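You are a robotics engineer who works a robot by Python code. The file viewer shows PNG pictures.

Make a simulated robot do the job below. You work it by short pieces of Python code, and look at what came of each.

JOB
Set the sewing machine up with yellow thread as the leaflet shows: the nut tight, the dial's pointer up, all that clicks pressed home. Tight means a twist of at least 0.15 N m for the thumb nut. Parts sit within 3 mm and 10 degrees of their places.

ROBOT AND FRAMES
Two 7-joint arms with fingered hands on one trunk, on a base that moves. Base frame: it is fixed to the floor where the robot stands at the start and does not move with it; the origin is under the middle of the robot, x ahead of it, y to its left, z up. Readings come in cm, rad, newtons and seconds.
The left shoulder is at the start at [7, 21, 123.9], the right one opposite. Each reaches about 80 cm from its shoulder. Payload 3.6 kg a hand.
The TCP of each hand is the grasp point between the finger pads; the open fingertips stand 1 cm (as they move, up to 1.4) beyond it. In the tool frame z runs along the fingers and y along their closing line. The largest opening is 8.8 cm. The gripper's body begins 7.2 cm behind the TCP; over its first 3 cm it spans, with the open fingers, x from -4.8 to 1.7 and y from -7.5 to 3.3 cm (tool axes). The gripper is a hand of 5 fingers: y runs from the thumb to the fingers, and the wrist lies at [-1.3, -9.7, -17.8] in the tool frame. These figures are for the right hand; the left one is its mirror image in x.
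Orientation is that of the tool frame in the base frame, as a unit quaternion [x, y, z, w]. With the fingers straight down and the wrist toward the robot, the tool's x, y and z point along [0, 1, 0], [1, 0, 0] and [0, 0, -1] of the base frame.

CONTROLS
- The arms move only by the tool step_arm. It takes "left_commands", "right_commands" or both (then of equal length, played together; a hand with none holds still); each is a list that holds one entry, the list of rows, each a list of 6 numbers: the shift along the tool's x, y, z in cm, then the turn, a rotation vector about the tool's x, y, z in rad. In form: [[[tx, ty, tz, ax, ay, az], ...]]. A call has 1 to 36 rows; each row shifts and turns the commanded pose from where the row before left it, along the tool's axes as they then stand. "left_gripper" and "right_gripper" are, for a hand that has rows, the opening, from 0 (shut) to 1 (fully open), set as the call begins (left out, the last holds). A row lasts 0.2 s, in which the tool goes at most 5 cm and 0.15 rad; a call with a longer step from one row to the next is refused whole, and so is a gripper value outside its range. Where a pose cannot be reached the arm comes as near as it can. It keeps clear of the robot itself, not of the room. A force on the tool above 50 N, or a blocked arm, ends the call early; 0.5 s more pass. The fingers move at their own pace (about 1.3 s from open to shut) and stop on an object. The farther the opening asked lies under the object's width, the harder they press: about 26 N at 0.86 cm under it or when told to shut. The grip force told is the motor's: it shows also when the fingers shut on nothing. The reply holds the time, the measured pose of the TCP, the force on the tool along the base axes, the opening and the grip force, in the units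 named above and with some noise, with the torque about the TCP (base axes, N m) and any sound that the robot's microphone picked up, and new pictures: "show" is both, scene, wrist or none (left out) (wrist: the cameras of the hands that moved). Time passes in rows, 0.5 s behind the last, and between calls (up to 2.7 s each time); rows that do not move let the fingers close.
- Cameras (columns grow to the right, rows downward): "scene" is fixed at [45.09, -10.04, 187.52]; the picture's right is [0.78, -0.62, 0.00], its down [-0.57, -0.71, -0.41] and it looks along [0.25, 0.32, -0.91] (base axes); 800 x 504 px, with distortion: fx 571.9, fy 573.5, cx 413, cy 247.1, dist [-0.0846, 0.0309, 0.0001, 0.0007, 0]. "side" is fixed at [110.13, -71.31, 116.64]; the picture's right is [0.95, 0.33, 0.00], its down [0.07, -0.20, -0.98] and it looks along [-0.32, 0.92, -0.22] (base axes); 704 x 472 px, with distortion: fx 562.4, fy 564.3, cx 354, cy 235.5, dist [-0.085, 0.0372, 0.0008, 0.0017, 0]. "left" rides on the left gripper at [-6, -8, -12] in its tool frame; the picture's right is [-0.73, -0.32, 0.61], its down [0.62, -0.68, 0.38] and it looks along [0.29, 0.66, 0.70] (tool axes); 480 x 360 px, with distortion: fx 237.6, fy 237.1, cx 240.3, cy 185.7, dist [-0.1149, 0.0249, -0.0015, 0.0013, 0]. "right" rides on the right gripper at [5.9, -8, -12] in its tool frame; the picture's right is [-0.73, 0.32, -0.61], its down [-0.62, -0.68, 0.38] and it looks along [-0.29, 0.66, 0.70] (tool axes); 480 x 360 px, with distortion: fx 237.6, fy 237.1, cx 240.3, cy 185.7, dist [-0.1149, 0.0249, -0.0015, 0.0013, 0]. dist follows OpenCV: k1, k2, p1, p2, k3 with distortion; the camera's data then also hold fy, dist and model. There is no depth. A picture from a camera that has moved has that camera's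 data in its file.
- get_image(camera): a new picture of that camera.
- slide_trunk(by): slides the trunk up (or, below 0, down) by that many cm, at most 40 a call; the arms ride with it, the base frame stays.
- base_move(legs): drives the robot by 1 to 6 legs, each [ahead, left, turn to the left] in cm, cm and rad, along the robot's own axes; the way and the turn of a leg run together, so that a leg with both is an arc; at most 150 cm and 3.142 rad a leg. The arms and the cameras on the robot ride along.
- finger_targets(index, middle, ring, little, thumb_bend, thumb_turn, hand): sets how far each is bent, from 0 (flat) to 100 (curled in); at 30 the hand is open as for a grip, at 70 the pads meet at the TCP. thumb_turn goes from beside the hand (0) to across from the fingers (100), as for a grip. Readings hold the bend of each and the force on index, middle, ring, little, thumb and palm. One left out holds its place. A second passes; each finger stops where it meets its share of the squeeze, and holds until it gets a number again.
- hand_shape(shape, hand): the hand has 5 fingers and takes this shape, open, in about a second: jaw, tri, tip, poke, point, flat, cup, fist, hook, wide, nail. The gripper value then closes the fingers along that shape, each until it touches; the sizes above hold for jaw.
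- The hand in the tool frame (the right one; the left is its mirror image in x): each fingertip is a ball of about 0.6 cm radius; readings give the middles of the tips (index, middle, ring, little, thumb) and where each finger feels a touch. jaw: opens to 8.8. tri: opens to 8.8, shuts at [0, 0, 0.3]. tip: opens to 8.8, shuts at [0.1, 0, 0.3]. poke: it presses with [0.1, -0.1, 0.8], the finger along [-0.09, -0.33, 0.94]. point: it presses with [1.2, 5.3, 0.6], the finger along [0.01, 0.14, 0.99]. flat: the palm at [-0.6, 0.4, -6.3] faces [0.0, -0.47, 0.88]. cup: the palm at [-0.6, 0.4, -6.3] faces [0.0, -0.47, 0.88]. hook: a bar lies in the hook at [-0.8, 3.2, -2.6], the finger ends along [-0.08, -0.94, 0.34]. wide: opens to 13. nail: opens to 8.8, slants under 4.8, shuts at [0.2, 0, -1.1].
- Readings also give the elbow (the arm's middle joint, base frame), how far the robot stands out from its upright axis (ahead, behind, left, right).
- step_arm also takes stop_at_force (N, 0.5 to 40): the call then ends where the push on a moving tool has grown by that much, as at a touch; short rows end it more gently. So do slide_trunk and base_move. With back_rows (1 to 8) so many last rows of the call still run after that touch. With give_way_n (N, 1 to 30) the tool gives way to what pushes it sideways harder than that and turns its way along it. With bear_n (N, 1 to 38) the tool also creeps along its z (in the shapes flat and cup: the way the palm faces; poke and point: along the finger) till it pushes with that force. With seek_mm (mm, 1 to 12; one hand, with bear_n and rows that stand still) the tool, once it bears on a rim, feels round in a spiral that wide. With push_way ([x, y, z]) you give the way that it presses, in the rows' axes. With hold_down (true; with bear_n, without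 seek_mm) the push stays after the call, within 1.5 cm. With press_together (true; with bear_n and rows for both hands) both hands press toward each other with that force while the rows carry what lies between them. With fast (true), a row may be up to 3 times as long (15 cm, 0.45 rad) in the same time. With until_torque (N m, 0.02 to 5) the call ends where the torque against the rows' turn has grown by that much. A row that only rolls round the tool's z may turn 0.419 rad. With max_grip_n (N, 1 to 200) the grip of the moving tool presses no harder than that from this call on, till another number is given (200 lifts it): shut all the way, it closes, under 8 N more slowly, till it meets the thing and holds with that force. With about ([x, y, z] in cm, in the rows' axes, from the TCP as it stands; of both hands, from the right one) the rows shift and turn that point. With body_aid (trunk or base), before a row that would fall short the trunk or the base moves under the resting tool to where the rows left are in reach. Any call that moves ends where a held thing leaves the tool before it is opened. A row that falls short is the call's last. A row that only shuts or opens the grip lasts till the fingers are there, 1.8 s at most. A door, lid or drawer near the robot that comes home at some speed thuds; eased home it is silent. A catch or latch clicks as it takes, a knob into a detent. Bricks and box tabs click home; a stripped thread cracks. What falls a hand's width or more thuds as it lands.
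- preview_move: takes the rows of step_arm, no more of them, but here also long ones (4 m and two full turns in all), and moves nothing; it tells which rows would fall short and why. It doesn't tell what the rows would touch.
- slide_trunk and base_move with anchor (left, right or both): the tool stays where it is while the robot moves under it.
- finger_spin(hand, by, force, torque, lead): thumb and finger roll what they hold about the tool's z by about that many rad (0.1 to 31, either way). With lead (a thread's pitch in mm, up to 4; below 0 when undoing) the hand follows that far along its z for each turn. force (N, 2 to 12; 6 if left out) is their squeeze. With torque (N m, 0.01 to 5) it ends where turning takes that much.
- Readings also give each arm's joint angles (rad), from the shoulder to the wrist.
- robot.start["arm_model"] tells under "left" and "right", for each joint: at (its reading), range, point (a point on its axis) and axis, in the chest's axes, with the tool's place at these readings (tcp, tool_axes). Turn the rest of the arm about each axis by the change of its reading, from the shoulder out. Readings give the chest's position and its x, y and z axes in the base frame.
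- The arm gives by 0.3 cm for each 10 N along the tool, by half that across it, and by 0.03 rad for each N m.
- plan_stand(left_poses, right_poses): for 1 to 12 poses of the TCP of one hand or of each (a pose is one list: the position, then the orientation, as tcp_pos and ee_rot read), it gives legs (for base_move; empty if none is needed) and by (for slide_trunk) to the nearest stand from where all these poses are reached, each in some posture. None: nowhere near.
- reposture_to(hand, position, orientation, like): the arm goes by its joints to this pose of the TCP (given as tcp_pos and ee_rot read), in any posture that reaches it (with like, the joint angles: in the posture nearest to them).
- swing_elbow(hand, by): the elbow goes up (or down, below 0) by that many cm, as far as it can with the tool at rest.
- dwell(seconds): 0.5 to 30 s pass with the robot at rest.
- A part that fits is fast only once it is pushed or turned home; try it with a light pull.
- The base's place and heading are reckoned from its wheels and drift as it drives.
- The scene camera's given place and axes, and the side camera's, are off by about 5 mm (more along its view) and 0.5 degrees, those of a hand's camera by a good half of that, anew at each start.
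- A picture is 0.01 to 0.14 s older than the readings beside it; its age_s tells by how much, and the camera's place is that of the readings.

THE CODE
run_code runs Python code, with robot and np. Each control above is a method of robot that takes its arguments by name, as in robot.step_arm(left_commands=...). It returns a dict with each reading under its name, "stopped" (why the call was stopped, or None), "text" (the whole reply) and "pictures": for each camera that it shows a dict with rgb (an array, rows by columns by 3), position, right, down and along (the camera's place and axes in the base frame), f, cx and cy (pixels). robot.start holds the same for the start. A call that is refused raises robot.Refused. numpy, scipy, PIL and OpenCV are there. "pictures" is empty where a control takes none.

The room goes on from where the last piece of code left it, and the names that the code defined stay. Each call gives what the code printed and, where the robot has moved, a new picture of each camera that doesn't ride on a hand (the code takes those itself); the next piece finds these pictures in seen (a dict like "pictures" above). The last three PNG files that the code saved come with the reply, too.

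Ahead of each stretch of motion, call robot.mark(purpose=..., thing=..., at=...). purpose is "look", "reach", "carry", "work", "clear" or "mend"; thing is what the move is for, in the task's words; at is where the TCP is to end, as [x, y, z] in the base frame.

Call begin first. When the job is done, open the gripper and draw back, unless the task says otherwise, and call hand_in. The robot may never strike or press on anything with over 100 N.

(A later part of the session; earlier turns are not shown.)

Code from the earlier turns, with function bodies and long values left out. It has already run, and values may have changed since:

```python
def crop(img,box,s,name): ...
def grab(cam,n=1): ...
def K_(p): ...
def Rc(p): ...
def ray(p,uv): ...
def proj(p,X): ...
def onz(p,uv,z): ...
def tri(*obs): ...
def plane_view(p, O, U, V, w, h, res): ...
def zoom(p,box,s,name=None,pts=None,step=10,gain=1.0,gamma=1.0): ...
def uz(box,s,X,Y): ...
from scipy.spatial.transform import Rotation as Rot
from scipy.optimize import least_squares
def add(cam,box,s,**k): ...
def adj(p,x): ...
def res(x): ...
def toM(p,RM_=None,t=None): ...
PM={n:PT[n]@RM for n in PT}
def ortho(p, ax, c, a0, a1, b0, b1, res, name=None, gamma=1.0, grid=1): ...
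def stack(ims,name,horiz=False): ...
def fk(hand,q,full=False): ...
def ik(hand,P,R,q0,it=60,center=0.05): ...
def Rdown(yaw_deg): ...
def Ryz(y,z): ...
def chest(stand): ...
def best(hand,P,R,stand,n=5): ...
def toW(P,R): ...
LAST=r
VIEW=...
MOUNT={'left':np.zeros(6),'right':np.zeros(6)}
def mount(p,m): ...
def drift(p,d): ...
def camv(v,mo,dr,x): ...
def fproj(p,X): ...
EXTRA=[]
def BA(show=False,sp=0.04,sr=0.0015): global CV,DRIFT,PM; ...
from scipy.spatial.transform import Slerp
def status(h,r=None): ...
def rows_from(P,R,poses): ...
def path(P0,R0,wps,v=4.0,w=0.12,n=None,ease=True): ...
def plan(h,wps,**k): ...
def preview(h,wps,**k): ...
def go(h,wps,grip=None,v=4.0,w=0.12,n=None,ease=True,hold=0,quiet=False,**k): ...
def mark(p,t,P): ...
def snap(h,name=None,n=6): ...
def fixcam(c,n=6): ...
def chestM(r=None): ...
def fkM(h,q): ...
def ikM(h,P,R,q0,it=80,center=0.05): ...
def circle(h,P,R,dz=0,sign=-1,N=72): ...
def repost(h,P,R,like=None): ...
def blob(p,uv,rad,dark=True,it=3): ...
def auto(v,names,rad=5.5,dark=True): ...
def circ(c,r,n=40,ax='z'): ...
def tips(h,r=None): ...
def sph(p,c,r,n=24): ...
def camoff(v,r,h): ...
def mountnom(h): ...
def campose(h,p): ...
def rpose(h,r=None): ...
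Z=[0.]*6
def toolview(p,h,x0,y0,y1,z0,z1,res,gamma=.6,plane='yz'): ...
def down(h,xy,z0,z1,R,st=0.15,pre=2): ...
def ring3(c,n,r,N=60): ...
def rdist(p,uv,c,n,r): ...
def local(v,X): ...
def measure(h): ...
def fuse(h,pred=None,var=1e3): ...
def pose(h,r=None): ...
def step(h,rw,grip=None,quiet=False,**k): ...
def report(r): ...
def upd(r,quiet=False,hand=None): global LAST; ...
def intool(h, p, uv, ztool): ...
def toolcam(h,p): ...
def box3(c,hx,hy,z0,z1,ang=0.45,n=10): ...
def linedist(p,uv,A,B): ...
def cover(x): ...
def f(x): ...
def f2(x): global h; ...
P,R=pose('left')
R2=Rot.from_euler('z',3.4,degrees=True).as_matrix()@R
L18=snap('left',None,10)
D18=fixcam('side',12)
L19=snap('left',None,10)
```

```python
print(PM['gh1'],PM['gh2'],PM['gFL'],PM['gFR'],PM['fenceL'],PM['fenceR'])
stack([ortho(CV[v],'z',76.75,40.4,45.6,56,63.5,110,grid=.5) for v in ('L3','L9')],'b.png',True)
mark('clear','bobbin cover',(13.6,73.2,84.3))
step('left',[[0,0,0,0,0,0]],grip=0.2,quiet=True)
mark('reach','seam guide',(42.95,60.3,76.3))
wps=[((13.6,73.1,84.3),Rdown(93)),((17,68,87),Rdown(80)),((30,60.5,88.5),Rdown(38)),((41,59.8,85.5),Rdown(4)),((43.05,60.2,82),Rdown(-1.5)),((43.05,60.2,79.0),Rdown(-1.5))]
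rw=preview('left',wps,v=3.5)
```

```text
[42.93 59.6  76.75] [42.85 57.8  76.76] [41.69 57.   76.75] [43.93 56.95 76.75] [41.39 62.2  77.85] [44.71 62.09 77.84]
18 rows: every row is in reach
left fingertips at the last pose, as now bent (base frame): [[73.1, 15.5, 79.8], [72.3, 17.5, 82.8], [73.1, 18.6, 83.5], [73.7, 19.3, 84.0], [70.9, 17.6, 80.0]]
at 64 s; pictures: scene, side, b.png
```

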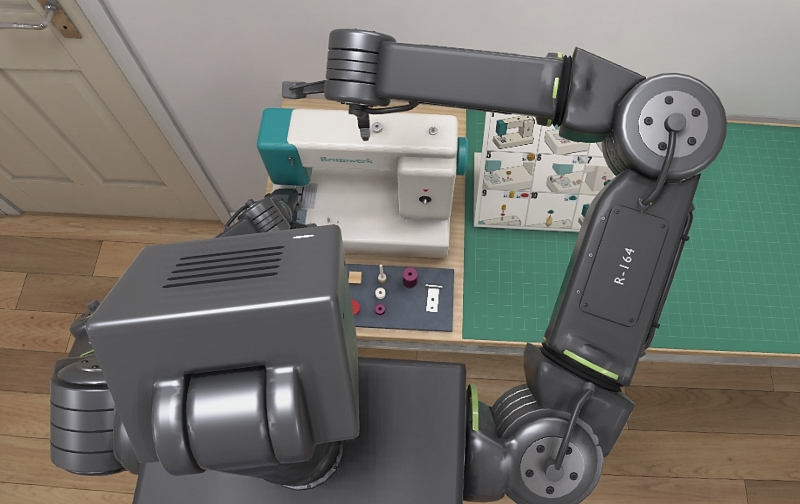

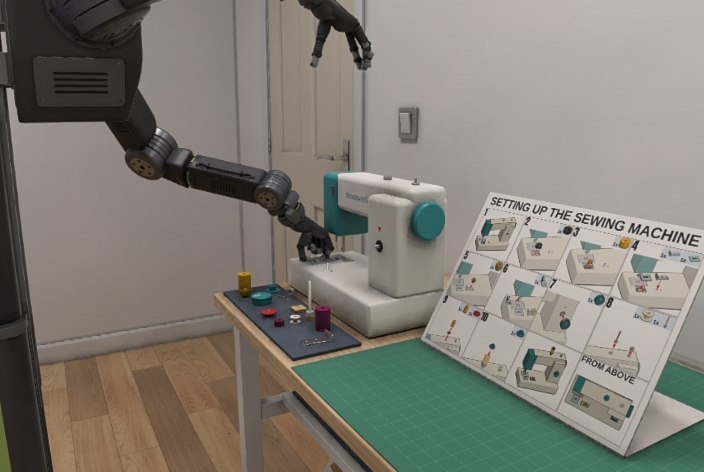

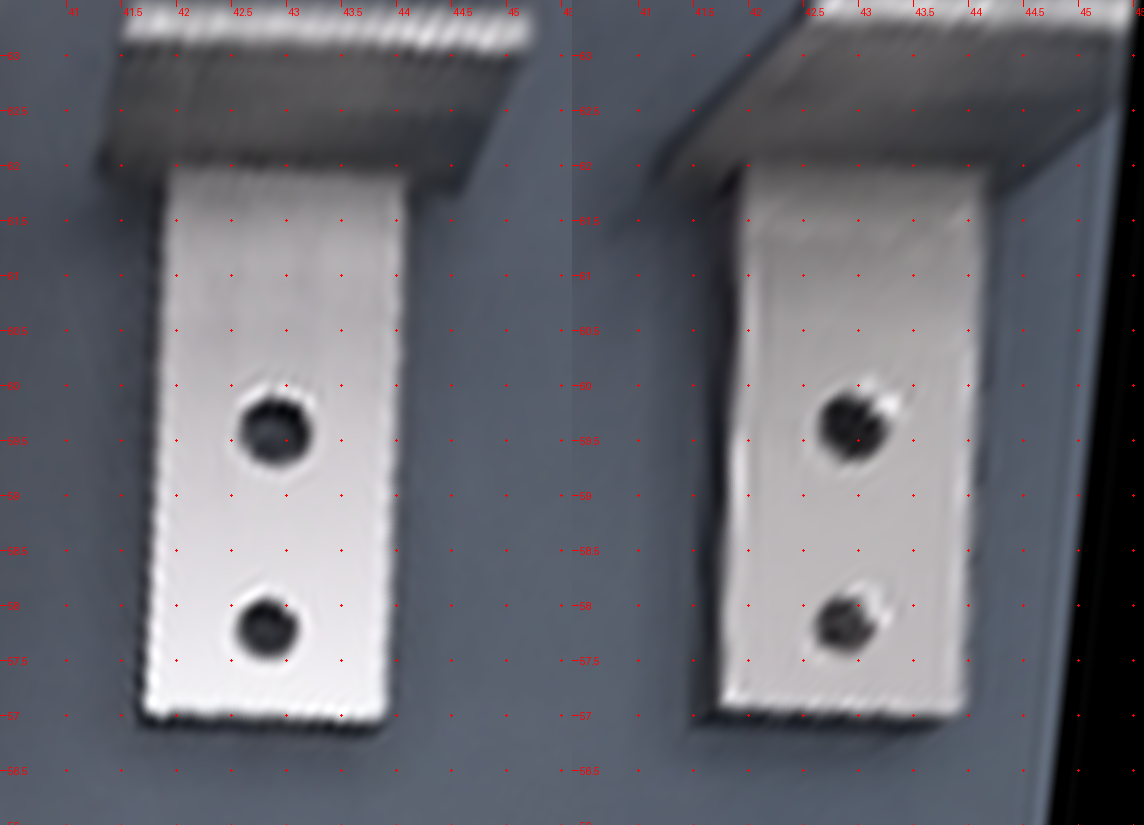

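```python
Rg=Rdown(-2.2)
wps=[((13.6,72.6,84.2),Rdown(93)),((17,67.5,87),Rdown(80)),((30,60.5,88.5),Rdown(38)),((41,60,85.5),Rdown(4)),((43.05,60.5,82),Rg),((43.05,60.55,78.8),Rg)]
go('left',wps,v=3.5,grip=0.36); print(LAST['left_fingertips'])
L20=snap('left','L20')
zoom(L20,(0,0,480,360),3,'a.png',pts=fproj(L20,np.array(list(PM.values()))),step=20,gamma=.8)
R20=snap('right'); ortho(R20,'z',82.72,10,24.5,69.5,77,80,'b.png',grid=.5,gamma=1)
```

```text
left P [43.11 60.55 78.57] y [0.999, -0.032, -0.007] z [-0.007, 0.008, -1.0] F [0.65 0.17 0.6 ] M [ 0.01 -0.    0.01] w 3.16 grip 0.1 ff [0.0, 0.1, 0.0, 0.0, 0.0, 0.1] q [0.76, 0.08, -1.53, 1.05, 1.32, -0.65, -0.81]
  t=68.8 stopped: None []
  meas-pred [ 0.07  0.   -0.23]
[[-0.18, 2.13, -1.01], [0.68, -0.44, -3.99], [2.17, -0.59, -4.58], [2.98, -0.67, -5.22], [-0.1, -2.26, -1.19]]
at 69 s; pictures: scene, side, a.png, b.png
```

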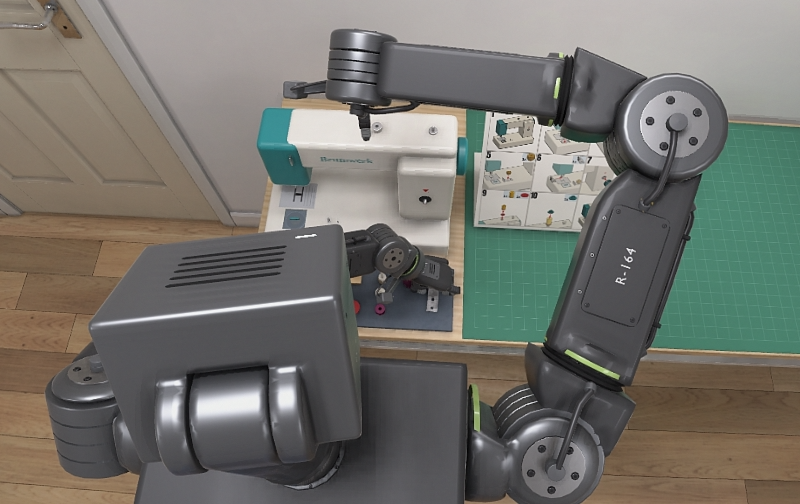

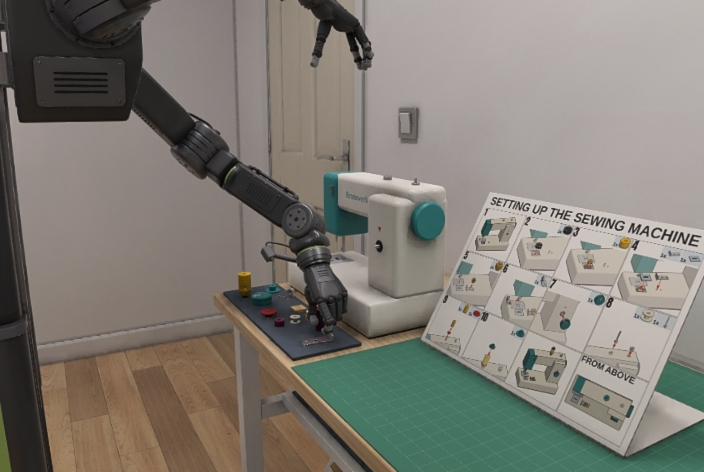

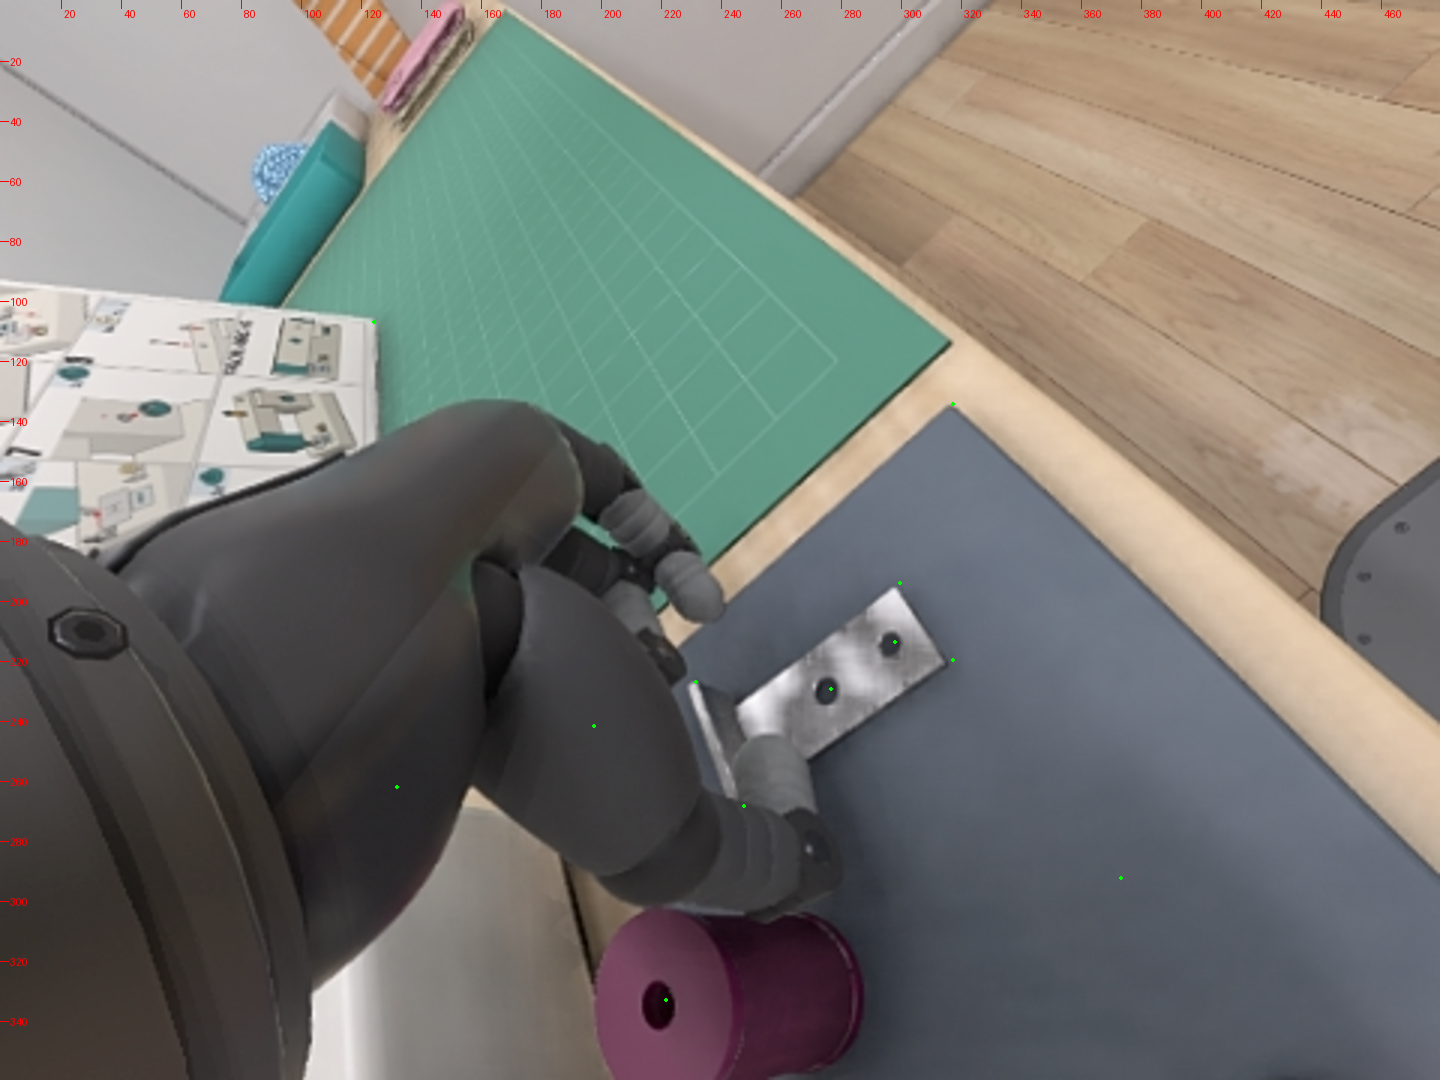

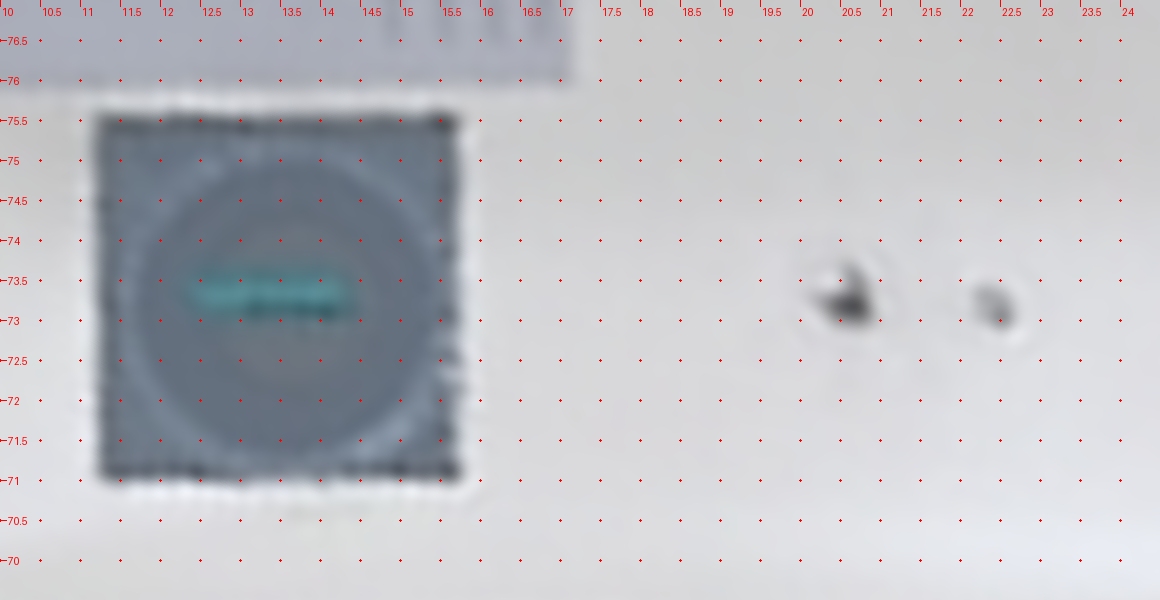

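```python
auto('L20',['gh1','gh2'],6.8); auto('L20',['pspool'],11)
add('L20',(0,0),3,gFR=(896,587),gFL=(948,663),matFR=(951,406),lBR=(376,319))
BA(sp=0.07,sr=0.0025)
a=(PM['gh1']-PM['gh2']); a/=np.linalg.norm(a); print(np.degrees(np.arctan2(a[1],a[0])))
pin=local('L20',PM['gh1']+a*0.78); Rg=Rdown(-2.3); t=pin-Rg@[-0.15,-0.08,0]; print(pin,t)
go('left',[((t[0],t[1],76.55),Rg)],v=1.2,stop_at_force=3)
step('left',[Z]*7,bear_n=3); print(LAST.get('left_touch'),LAST['left_fingertips'])
zoom(snap('left'),(190,160,330,310),7,'a.png',gamma=.8)
```

```text
gh1 [-1.4  0.8] gh2 [-1.2  1.4] 
pspool [-2.4  1.8] 
cost 73.7 mountL [-0.21  0.1   0.33 -0.12 -0.02  0.08] mountR [ 0.18  0.14  0.03  0.01  0.21 -0.25] drift [-0.45 -0.31  0.01 -0.01  0.    0.4 ]
L20 [ 0.01 -0.03 -0.05 -0.01 -0.02  0.17] rms 0.16 []
87.20938302355798
[43.   60.45 76.8 ] [43.09 60.6  76.8 ]
left P [43.01 60.63 76.5 ] y [0.999, -0.04, -0.0] z [-0.0, -0.003, -1.0] F [-0.12 -0.77  0.2 ] M [0.04 0.   0.  ] w 3.16 grip 0.1 ff [0.0, 0.0, 0.1, 0.0, 0.0, 0.0] q [0.72, 0.03, -1.5, 0.92, 1.41, -0.64, -0.97]
  t=70.2 stopped: None []
  meas-pred [-0.15  0.05 -0.09]
left P [42.93 60.62 76.34] y [0.999, -0.048, 0.004] z [0.004, -0.004, -1.0] F [0.07 1.13 4.6 ] M [ 0.02 -0.01 -0.01] w 3.22 grip 0.0 ff [4.0, 0.0, 0.0, 0.0, 0.0, 0.1] q [0.71, 0.03, -1.49, 0.9, 1.42, -0.64, -1.0]
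  t=71.8 stopped: None []
  meas-pred [-0.07 -0.01 -0.16]
[[-0.34, 1.93, -0.41], None, None, None, None] [[-0.02, 2.19, -1.18], [0.68, -0.44, -3.99], [2.17, -0.59, -4.58], [2.98, -0.67, -5.22], [-0.1, -2.26, -1.19]]
at 72 s; pictures: scene, side, a.png
```

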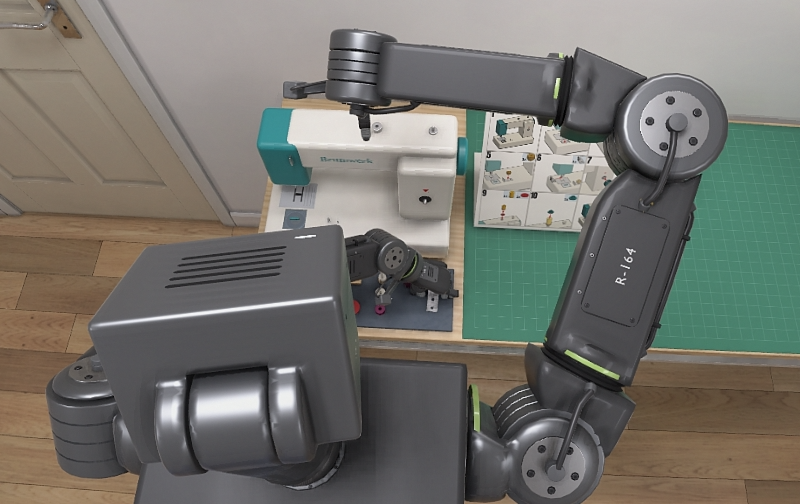

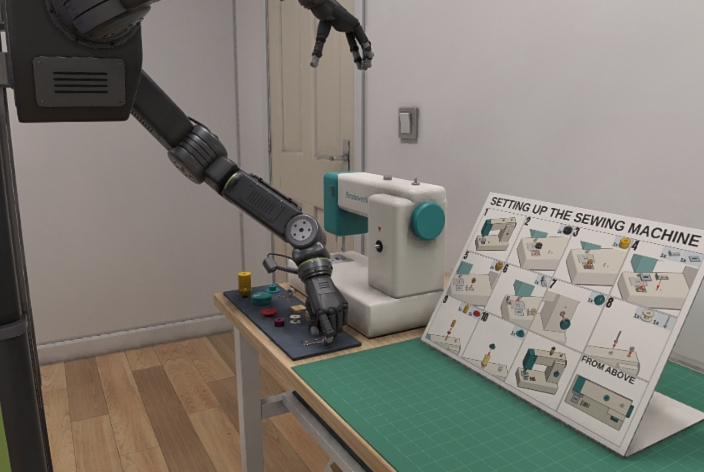

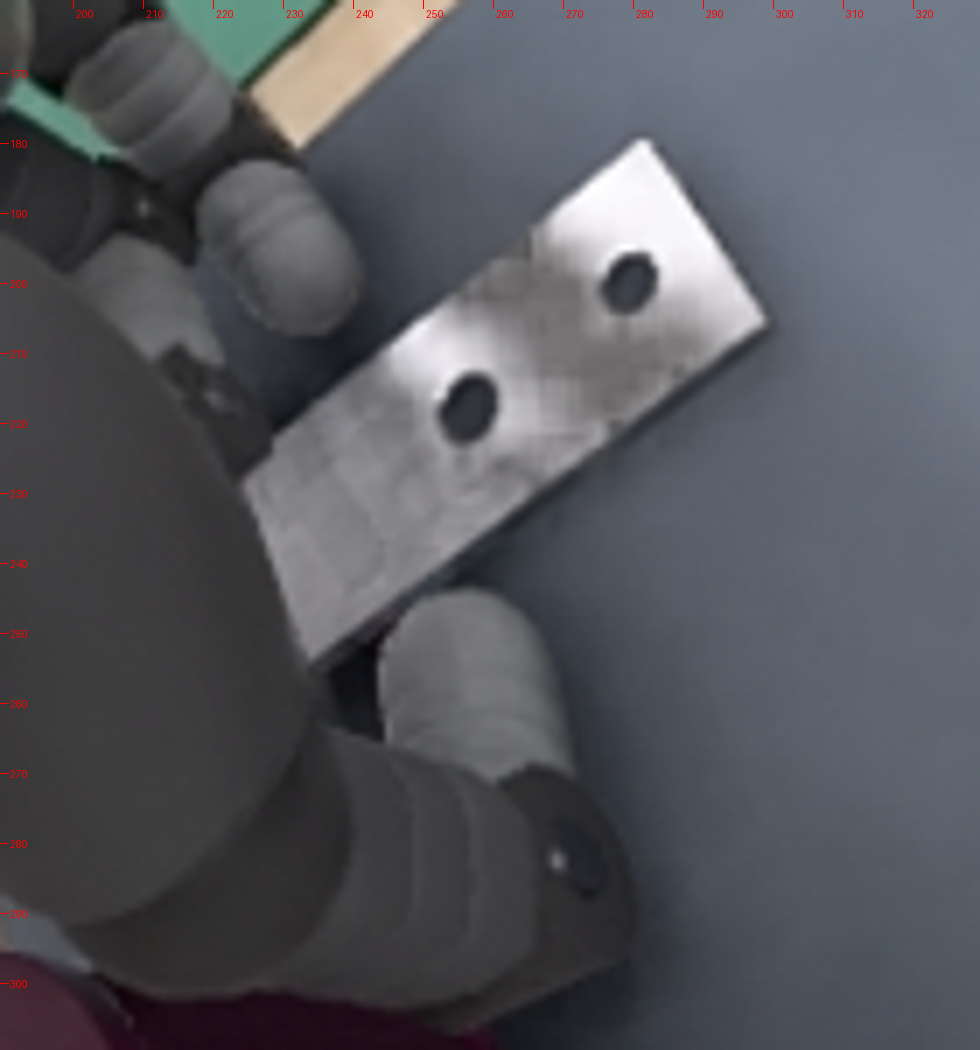

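```python
step('left',[Z]*6,grip=0,bear_n=3,max_grip_n=7); print(LAST.get('left_touch'),LAST['left_fingertips'])
L21=snap('left')
mark('carry','seam guide',(20.0,73.1,82.6))
step('left',[[0,0,-0.3,0,0,0],[0,0,-0.6,0,0,0],[0,0,-0.8,0,0,0],[0,0,-0.5,0,0,0]]); print(LAST.get('left_touch'),LAST['left_fingertips'])
L22=snap('left')
stack([zoom(L21,(190,160,330,310),5,gamma=.8),zoom(L22,(190,160,330,310),5,gamma=.8)],'a.png',True)
zoom(fixcam('side',10),(290,305,350,355),18,'b.png',gamma=.7)
```

```text
left P [43.02 60.73 76.37] y [0.999, -0.048, 0.002] z [0.001, -0.004, -1.0] F [1.12 0.99 3.1 ] M [-0.01 -0.03  0.05] w 1.7 grip 4.8 ff [6.0, 0.0, 0.0, 0.0, 5.0, 0.0] q [0.72, 0.02, -1.49, 0.9, 1.42, -0.65, -1.0]
  t=73.5 stopped: None []
  meas-pred [0.08 0.11 0.03]
[[-0.04, 1.07, -0.58], None, None, None, [0.0, -1.12, -0.59]] [[-0.24, 1.39, -1.0], [0.71, -0.35, -4.48], [2.1, -0.64, -5.13], [3.11, -0.74, -5.58], [-0.18, -1.62, -1.11]]
left P [43.01 60.58 78.35] y [0.999, -0.049, -0.001] z [-0.001, -0.003, -1.0] F [-0.8 -0.3 -1. ] M [-0.   -0.01  0.01] w 1.56 grip 6.9 ff [6.7, 0.0, 0.0, 0.0, 6.5, 0.0] q [0.75, 0.08, -1.51, 1.03, 1.35, -0.67, -0.87]
  t=74.8 stopped: None []
  meas-pred [-0.01 -0.16 -0.23]
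[[0.12, 1.01, -0.54], None, None, None, [0.15, -1.23, -0.41]] [[-0.14, 1.29, -0.98], [0.7, -0.14, -4.83], [2.1, -0.33, -5.35], [3.11, -0.45, -5.93], [-0.18, -1.62, -1.11]]
at 75 s; pictures: scene, side, a.png, b.png
```

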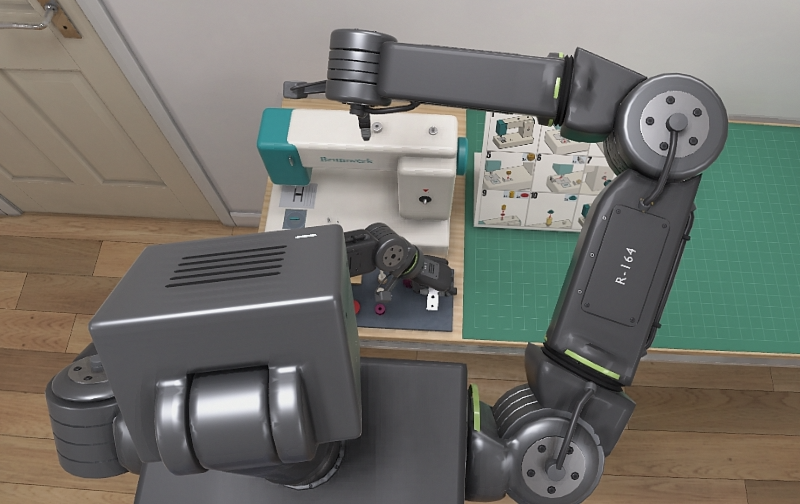

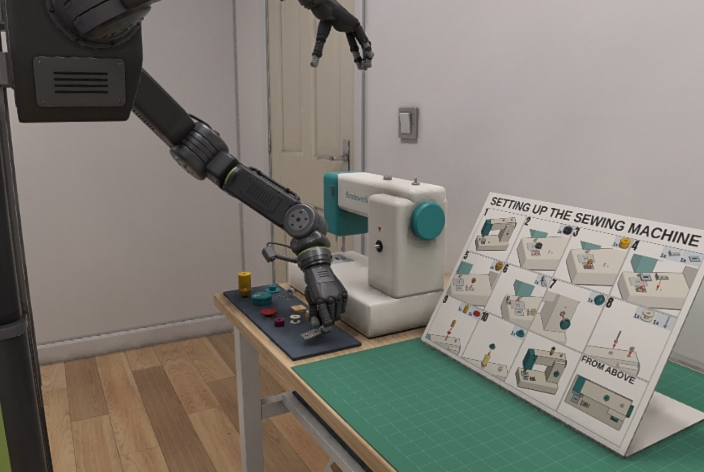

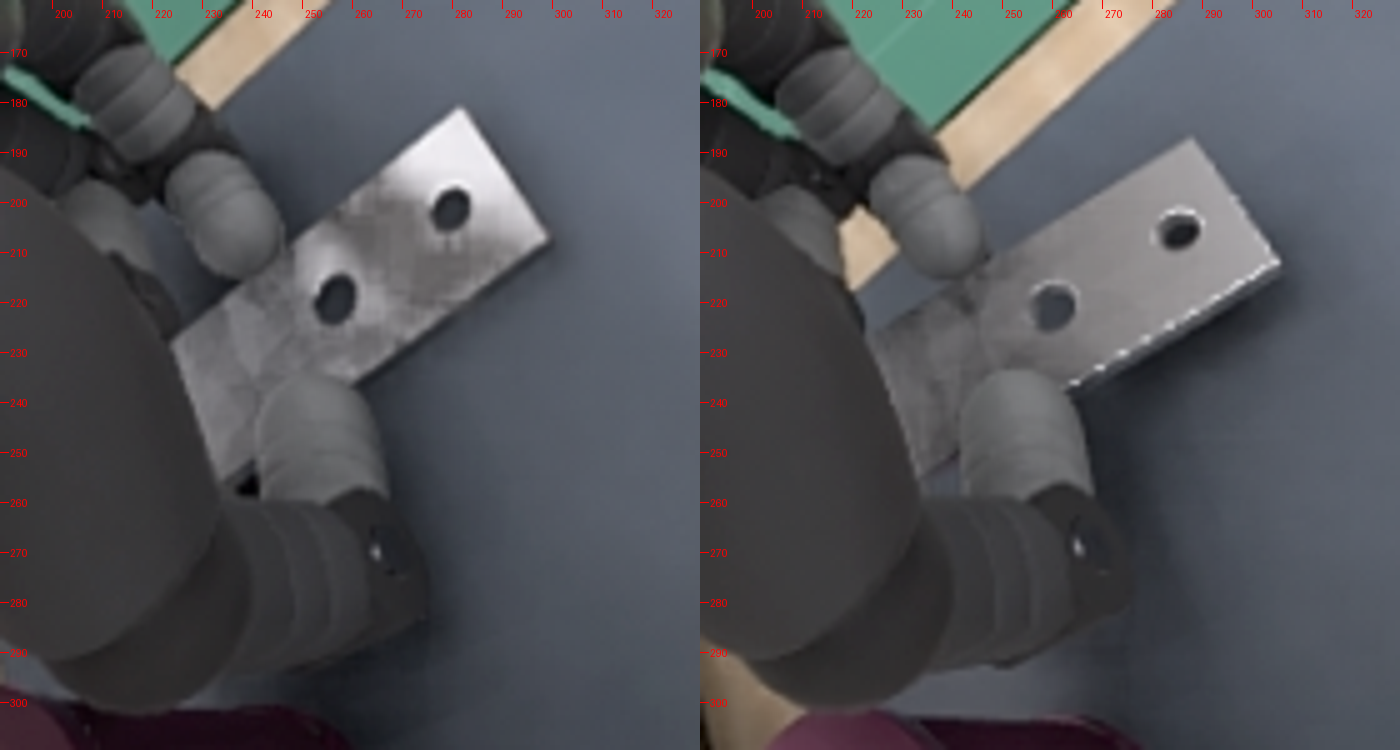

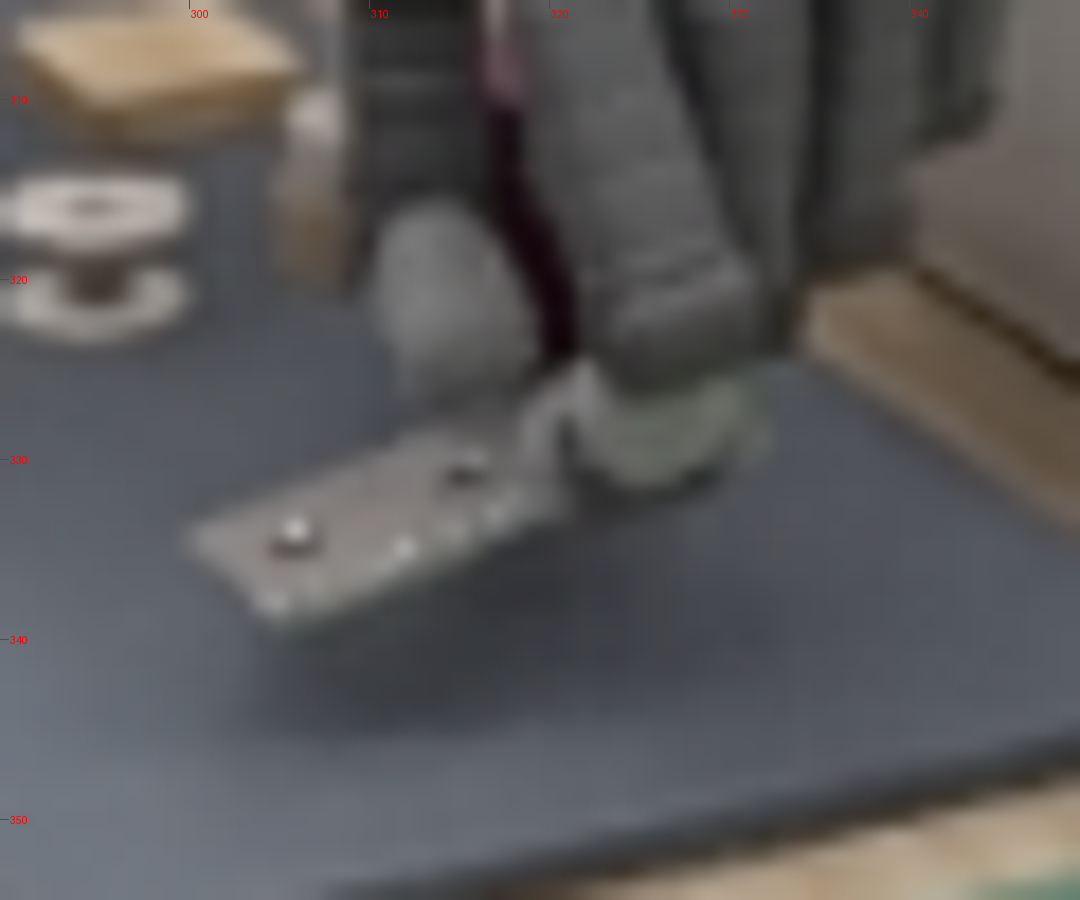

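```python
EXTRA.append(lambda X,m:(X['gh1'][2]-0.32-76.70)/0.05)
BA(sp=0.07,sr=0.0025)
for n in ('gh1','studtop','studbase','lpin','nut','ybob','sock','disc','ring','dial'): print(n,PM[n])
GM={'h1':(0,0,0),'h2':(-1.8,0,0),'cA':(-2.6,1.11,0),'cB':(-2.6,-1.11,0)}
def fitguide(p,obs,edges=(),x0=None,extra=None):
    def f(x):
        Rr=Rot.from_rotvec(x[3:]).as_matrix(); g=lambda q:x[:3]+Rr@np.array(q)
        r=[fproj(p,g(GM[k]))-uv for k,uv in obs.items()]
        r+=[[linedist(p,uv,g((-2.6,s*1.11,0)),g((2.4,s*1.11,0)))] for s,uv in edges]
        if extra: r.append(extra(g))
        return np.concatenate(r)
    s=least_squares(f,x0 if x0 is not None else [-0.9,-0.1,-0.5,0,0,0]); return s.x,s.fun
B=(190,160)
for img,o,ed in ((L21,dict(h1=(335,299),h2=(451,209),cA=(461,106),cB=(551,236)),[(1,(180,332)),(-1,(362,383)),(-1,(225,481))]),(L22,dict(h1=(353,306),h2=(479,230),cA=(492,137),cB=(582,262)),[(1,(180,314)),(-1,(370,389)),(-1,(222,474))])):
    p=toolcam('left',img); o={k:np.array(uz(B,5,*v)) for k,v in o.items()}
    x,r=fitguide(p,o,[(s,uz(B,5,*v)) for s,v in ed]); print(x[:3],np.degrees(x[3:]),r.round(1))
GX=x
```

```text
cost 74.8 mountL [-0.33  0.02  0.19 -0.12 -0.02  0.08] mountR [ 0.28  0.09 -0.08  0.02  0.2  -0.24] drift [-0.43 -0.3   0.01 -0.01 -0.    0.4 ]
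L20 [ 0.01 -0.03 -0.04 -0.01 -0.02  0.17] rms 0.16 []
gh1 [42.94 59.65 77.  ]
studtop [20.81 73.04 84.48]
studbase [20.81 73.04 82.99]
lpin [22.62 73.06 83.06]
nut [12.65 56.39 78.52]
ybob [22.41 55.21 77.92]
sock [ 31.05  81.95 104.27]
disc [40.31 74.39 92.15]
ring [17.84 65.26 78.3 ]
dial [18.04 58.32 78.38]
[-0.88 -0.05 -0.63] [-0.26  1.97 -1.43] [ 0.1  0.2 -0.   0.1 -0.1 -0.1  0.2  0.1  0.  -0.5  0.1]
[-0.95 -0.08 -0.38] [-2.08 18.31 -2.55] [-0.1 -0.4 -0.   0.  -0.4 -0.2  0.4  0.4  0.5 -0.1 -0.2]
at 75 s; pictures: none, as the robot has not moved
```

```python
RG=Rdown(90.45); Rin=Rot.from_rotvec(np.radians([-1,17,-2.3])).as_matrix(); Rt=RG@Rin.T; print(Rt)
ST=PM['studtop'].copy()
Pt=ST+[0,0,2.5]-Rt@GX[:3]; print(Pt)
def mixR(a,b,s): return Slerp([0,1],Rot.from_matrix([a,b]))(s).as_matrix()
P,R=pose('left')
wps=[((43,60.4,83),mixR(R,Rt,.03)),((39.5,60,87.8),mixR(R,Rt,.15)),((28,63.5,89),mixR(R,Rt,.7)),(Pt+[0.7,-2.5,1.2],Rt),(Pt,Rt)]
preview('left',wps,v=2.8,w=0.1)
go('left',wps,v=2.8,w=0.1); print(LAST.get('left_touch'))
L23=snap('left','L23',10)
zoom(L23,(0,0,480,360),3,'a.png',pts=fproj(L23,np.array(list(PM.values()))),step=20)
zoom(L23,(200,150,340,300),8,'b.png',gamma=.9)
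zoom(fixcam('side',10),(290,215,360,280),16,'c.png',gamma=.8)
```

```text
[[-0.96  0.03  0.29]
 [ 0.03  1.   -0.02]
 [-0.29 -0.01 -0.96]]
[20.02 73.14 86.34]
21 rows: every row is in reach
left fingertips at the last pose, as now bent (base frame): [[64.1, 42.7, 87.4], [61.6, 43.0, 90.9], [60.5, 43.9, 90.9], [59.5, 44.5, 91.1], [62.1, 40.6, 87.5]]
left P [19.71 73.09 86.37] y [0.034, 0.999, -0.014] z [0.297, -0.023, -0.955] F [-0.08 -0.21  0.2 ] M [-0.01  0.02  0.01] w 1.59 grip 7.6 ff [7.5, 0.2, 0.0, 0.0, 7.6, 0.0] q [0.46, 0.58, -0.9, 1.56, 0.46, -0.8, 0.9]
  t=79.5 stopped: None []
  meas-pred [-0.32 -0.05  0.04]
[[0.13, 0.94, -0.46], None, None, None, [0.16, -1.23, -0.48]]
at 79 s; pictures: scene, side, a.png, b.png, c.png
```

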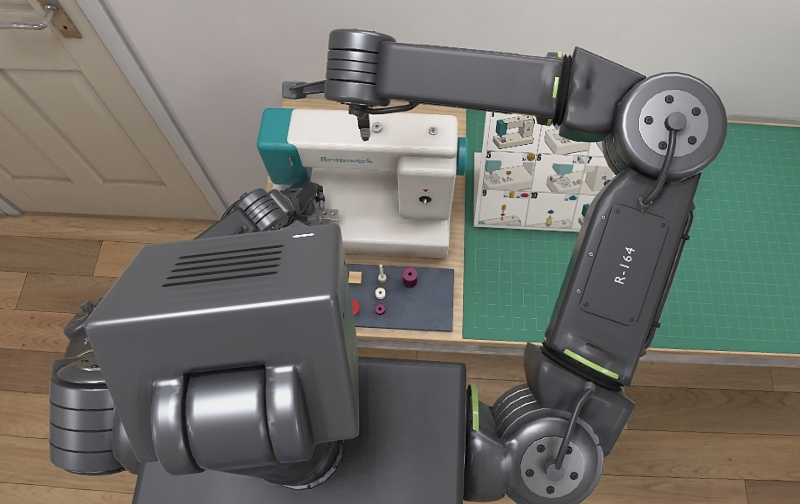

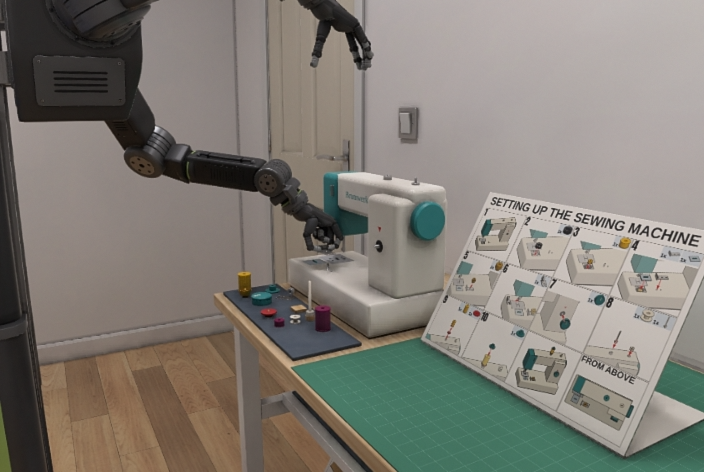

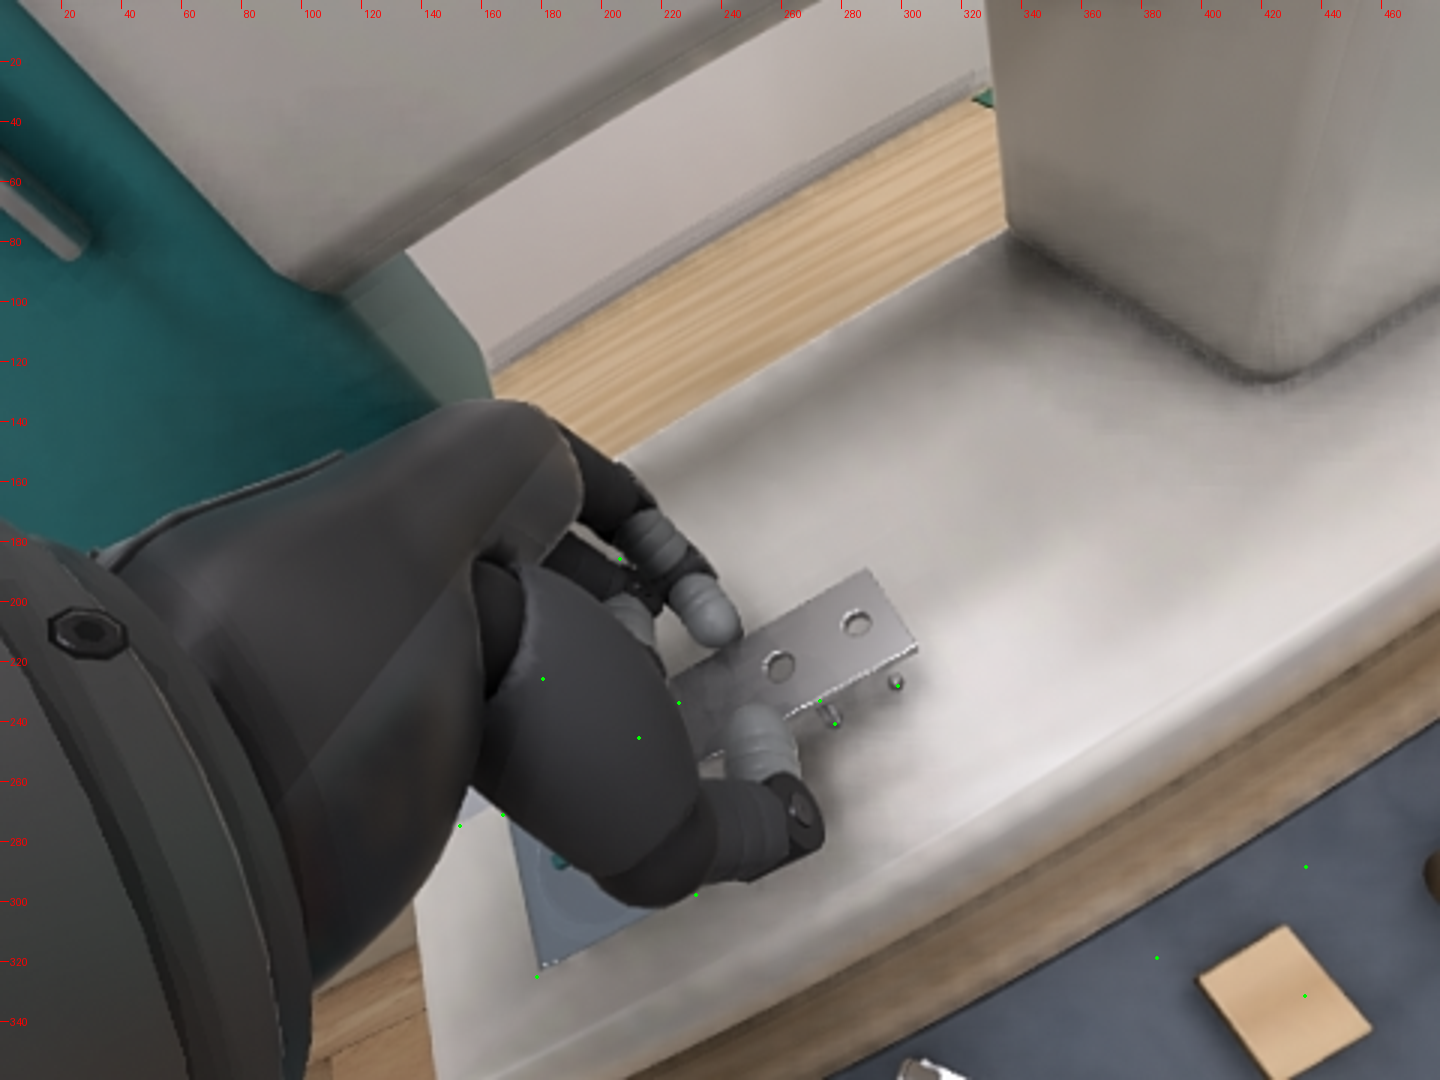

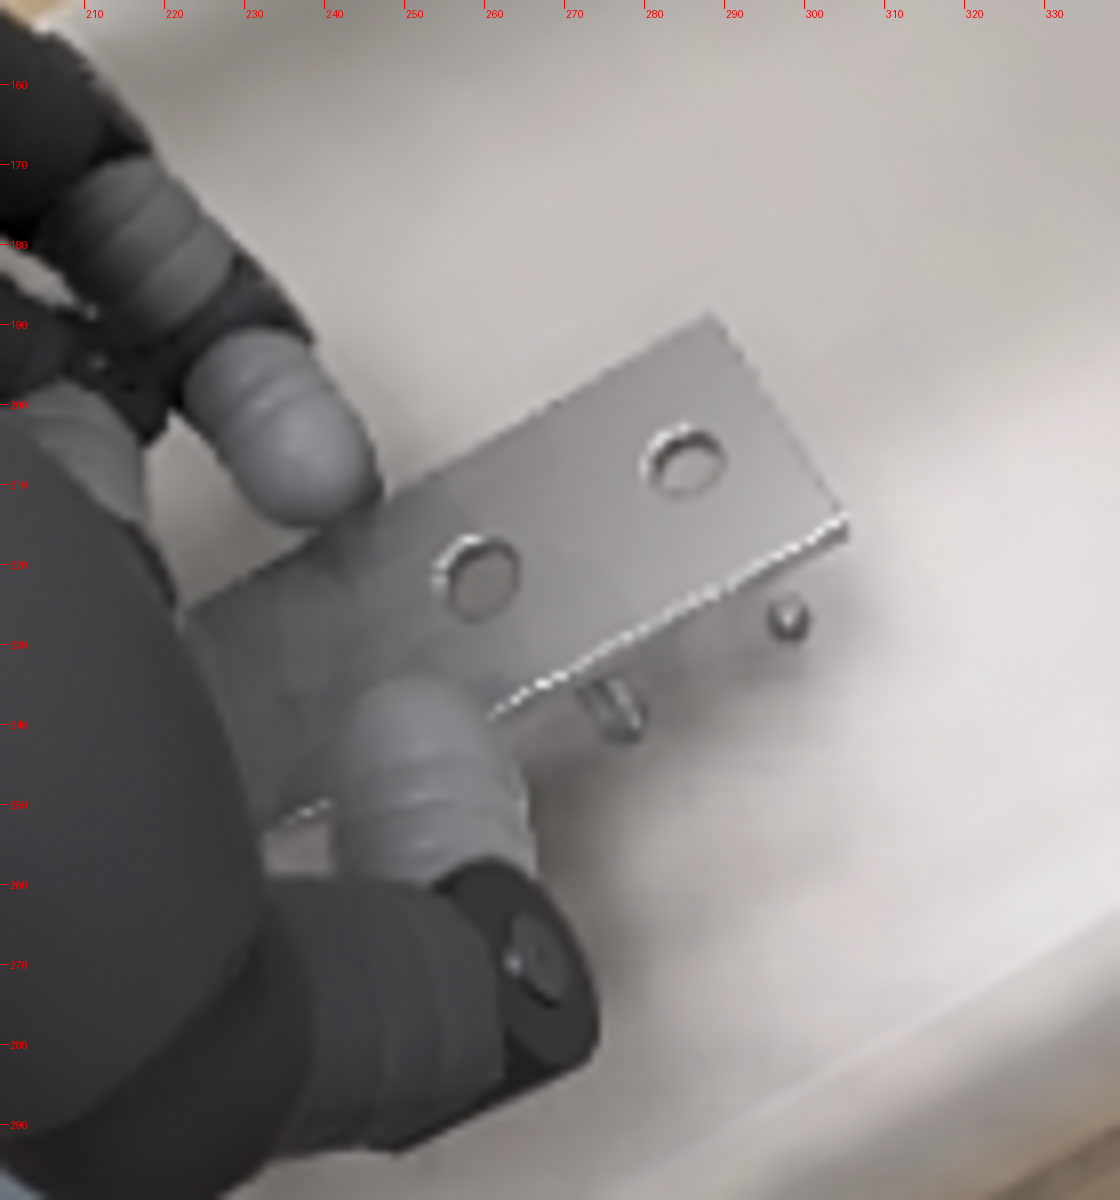

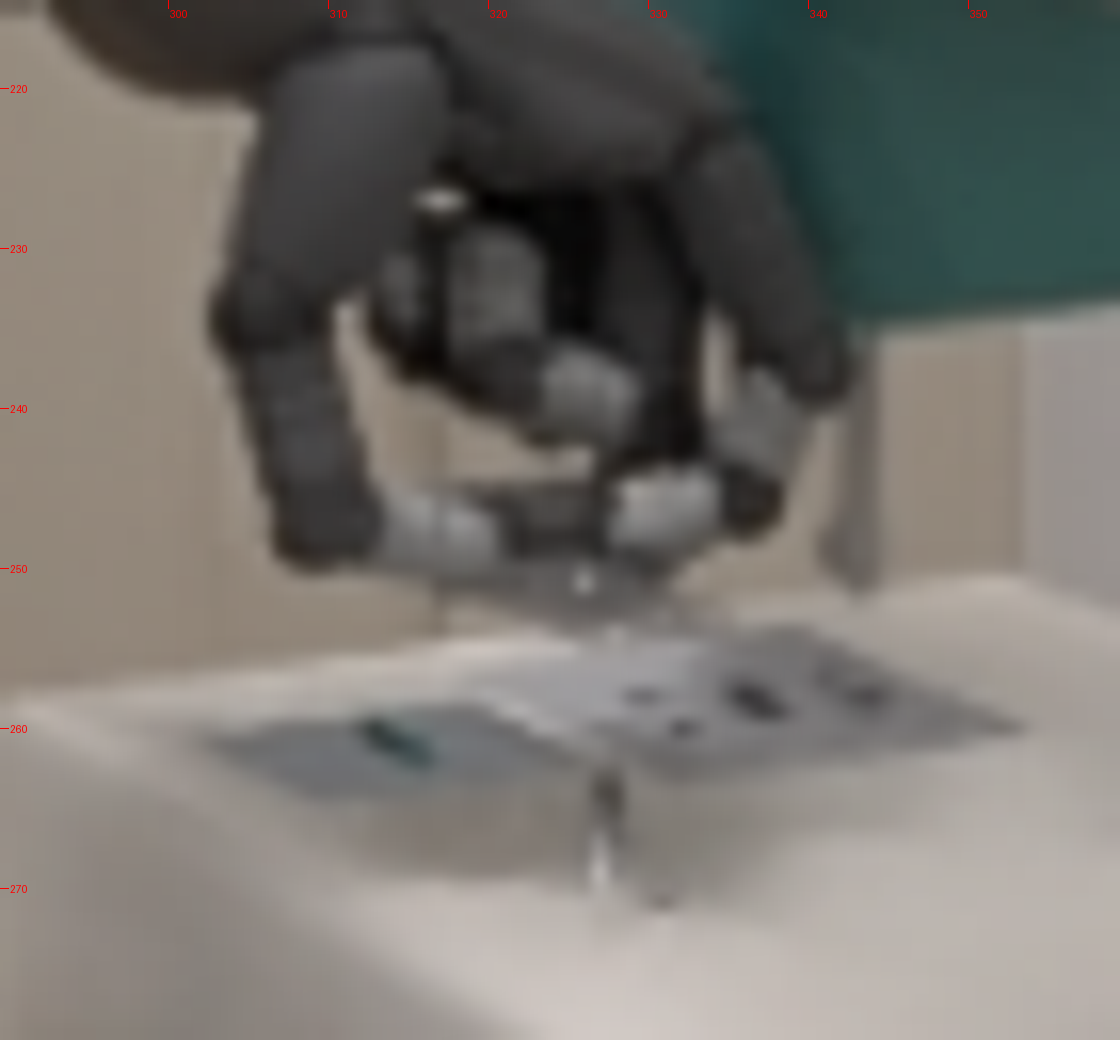

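```python
B=(200,150)
add('L23',B,8,lpin=(789,620),studbase=(627,725))
BA(sp=0.07,sr=0.0025); L23c=CV['L23']
o={k:np.array(uz(B,8,*v)) for k,v in dict(h1=(477,577),h2=(683,460),cA=(710,311),cB=(850,513)).items()}
ed=[(s,uz(B,8,*v)) for s,v in [(1,(190,611)),(1,(440,468)),(-1,(495,713)),(-1,(268,826)),(-1,(680,608))]]
GX,r=fitguide(toolcam('left',L23),o,ed,GX); print(GX[:3],np.degrees(GX[3:]),r.round(1))
def toolpose(v):
    t,Rm=mountnom(VIEW[v][1]); q=dict(VIEW[v][0]); q['position']=t; q['right'],q['down'],q['along']=Rm; q=mount(q,MOUNT[VIEW[v][1]])
    R=Rc(CV[v]).T@Rc(q); return CV[v]['position']-R@q['position'],R
Pv,Rv=toolpose('L23'); RGn=Rv@Rot.from_rotvec(GX[3:]).as_matrix()
h1=Pv+Rv@GX[:3]; print('tool',Pv,pose('left')[0],'h1',h1,'h2',h1+RGn@[-1.8,0,0],'axes',RGn.T, PM['studtop'],PM['lpin'])
D23=fixcam('side',12)
G=lambda q:h1+np.array(q)@RGn.T
t=np.linspace(-2.6,2.4,14); pts=np.r_[G([(a,s*1.11,0) for a in t for s in(1,-1)]),G(circ((0,0,0),.33,12)),G(circ((-1.8,0,0),.29,12)),circ(PM['studbase'],.27,12),circ(PM['studtop'],.27,12),circ(PM['lpin'],.24,12)]
stack([zoom(L23c,(235,180,315,260),10,pts=fproj(L23c,pts)),zoom(D23,(305,238,345,275),20,pts=fproj(D23,np.r_[pts[:28],[h1,PM['studtop']]]),gamma=.9)],'a.png',True)
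```

```text
cost 75.8 mountL [-0.33  0.03  0.19 -0.12 -0.02  0.08] mountR [ 0.28  0.08 -0.09  0.02  0.2  -0.24] drift [-0.43 -0.3   0.01 -0.01 -0.    0.4 ]
L23 [-0.01 -0.04 -0.02 -0.06  0.02 -0.01] rms 0.23 []
[-0.9  -0.2  -0.51] [ 4.55 15.84 -0.95] [-0.1 -0.   0.1  0.   0.3  0.2 -0.2 -0.  -0.3 -0.  -0.4  0.7 -0.1]
tool [19.78 73.05 86.27] [19.71 73.09 86.37] h1 [20.49 72.83 87.03] h2 [22.29 72.78 87.08] axes [[-1.    0.03 -0.03]
 [ 0.03  0.99 -0.1 ]
 [ 0.02 -0.1  -1.  ]] [20.81 73.04 84.49] [22.61 73.07 83.06]
at 79 s; pictures: a.png
```

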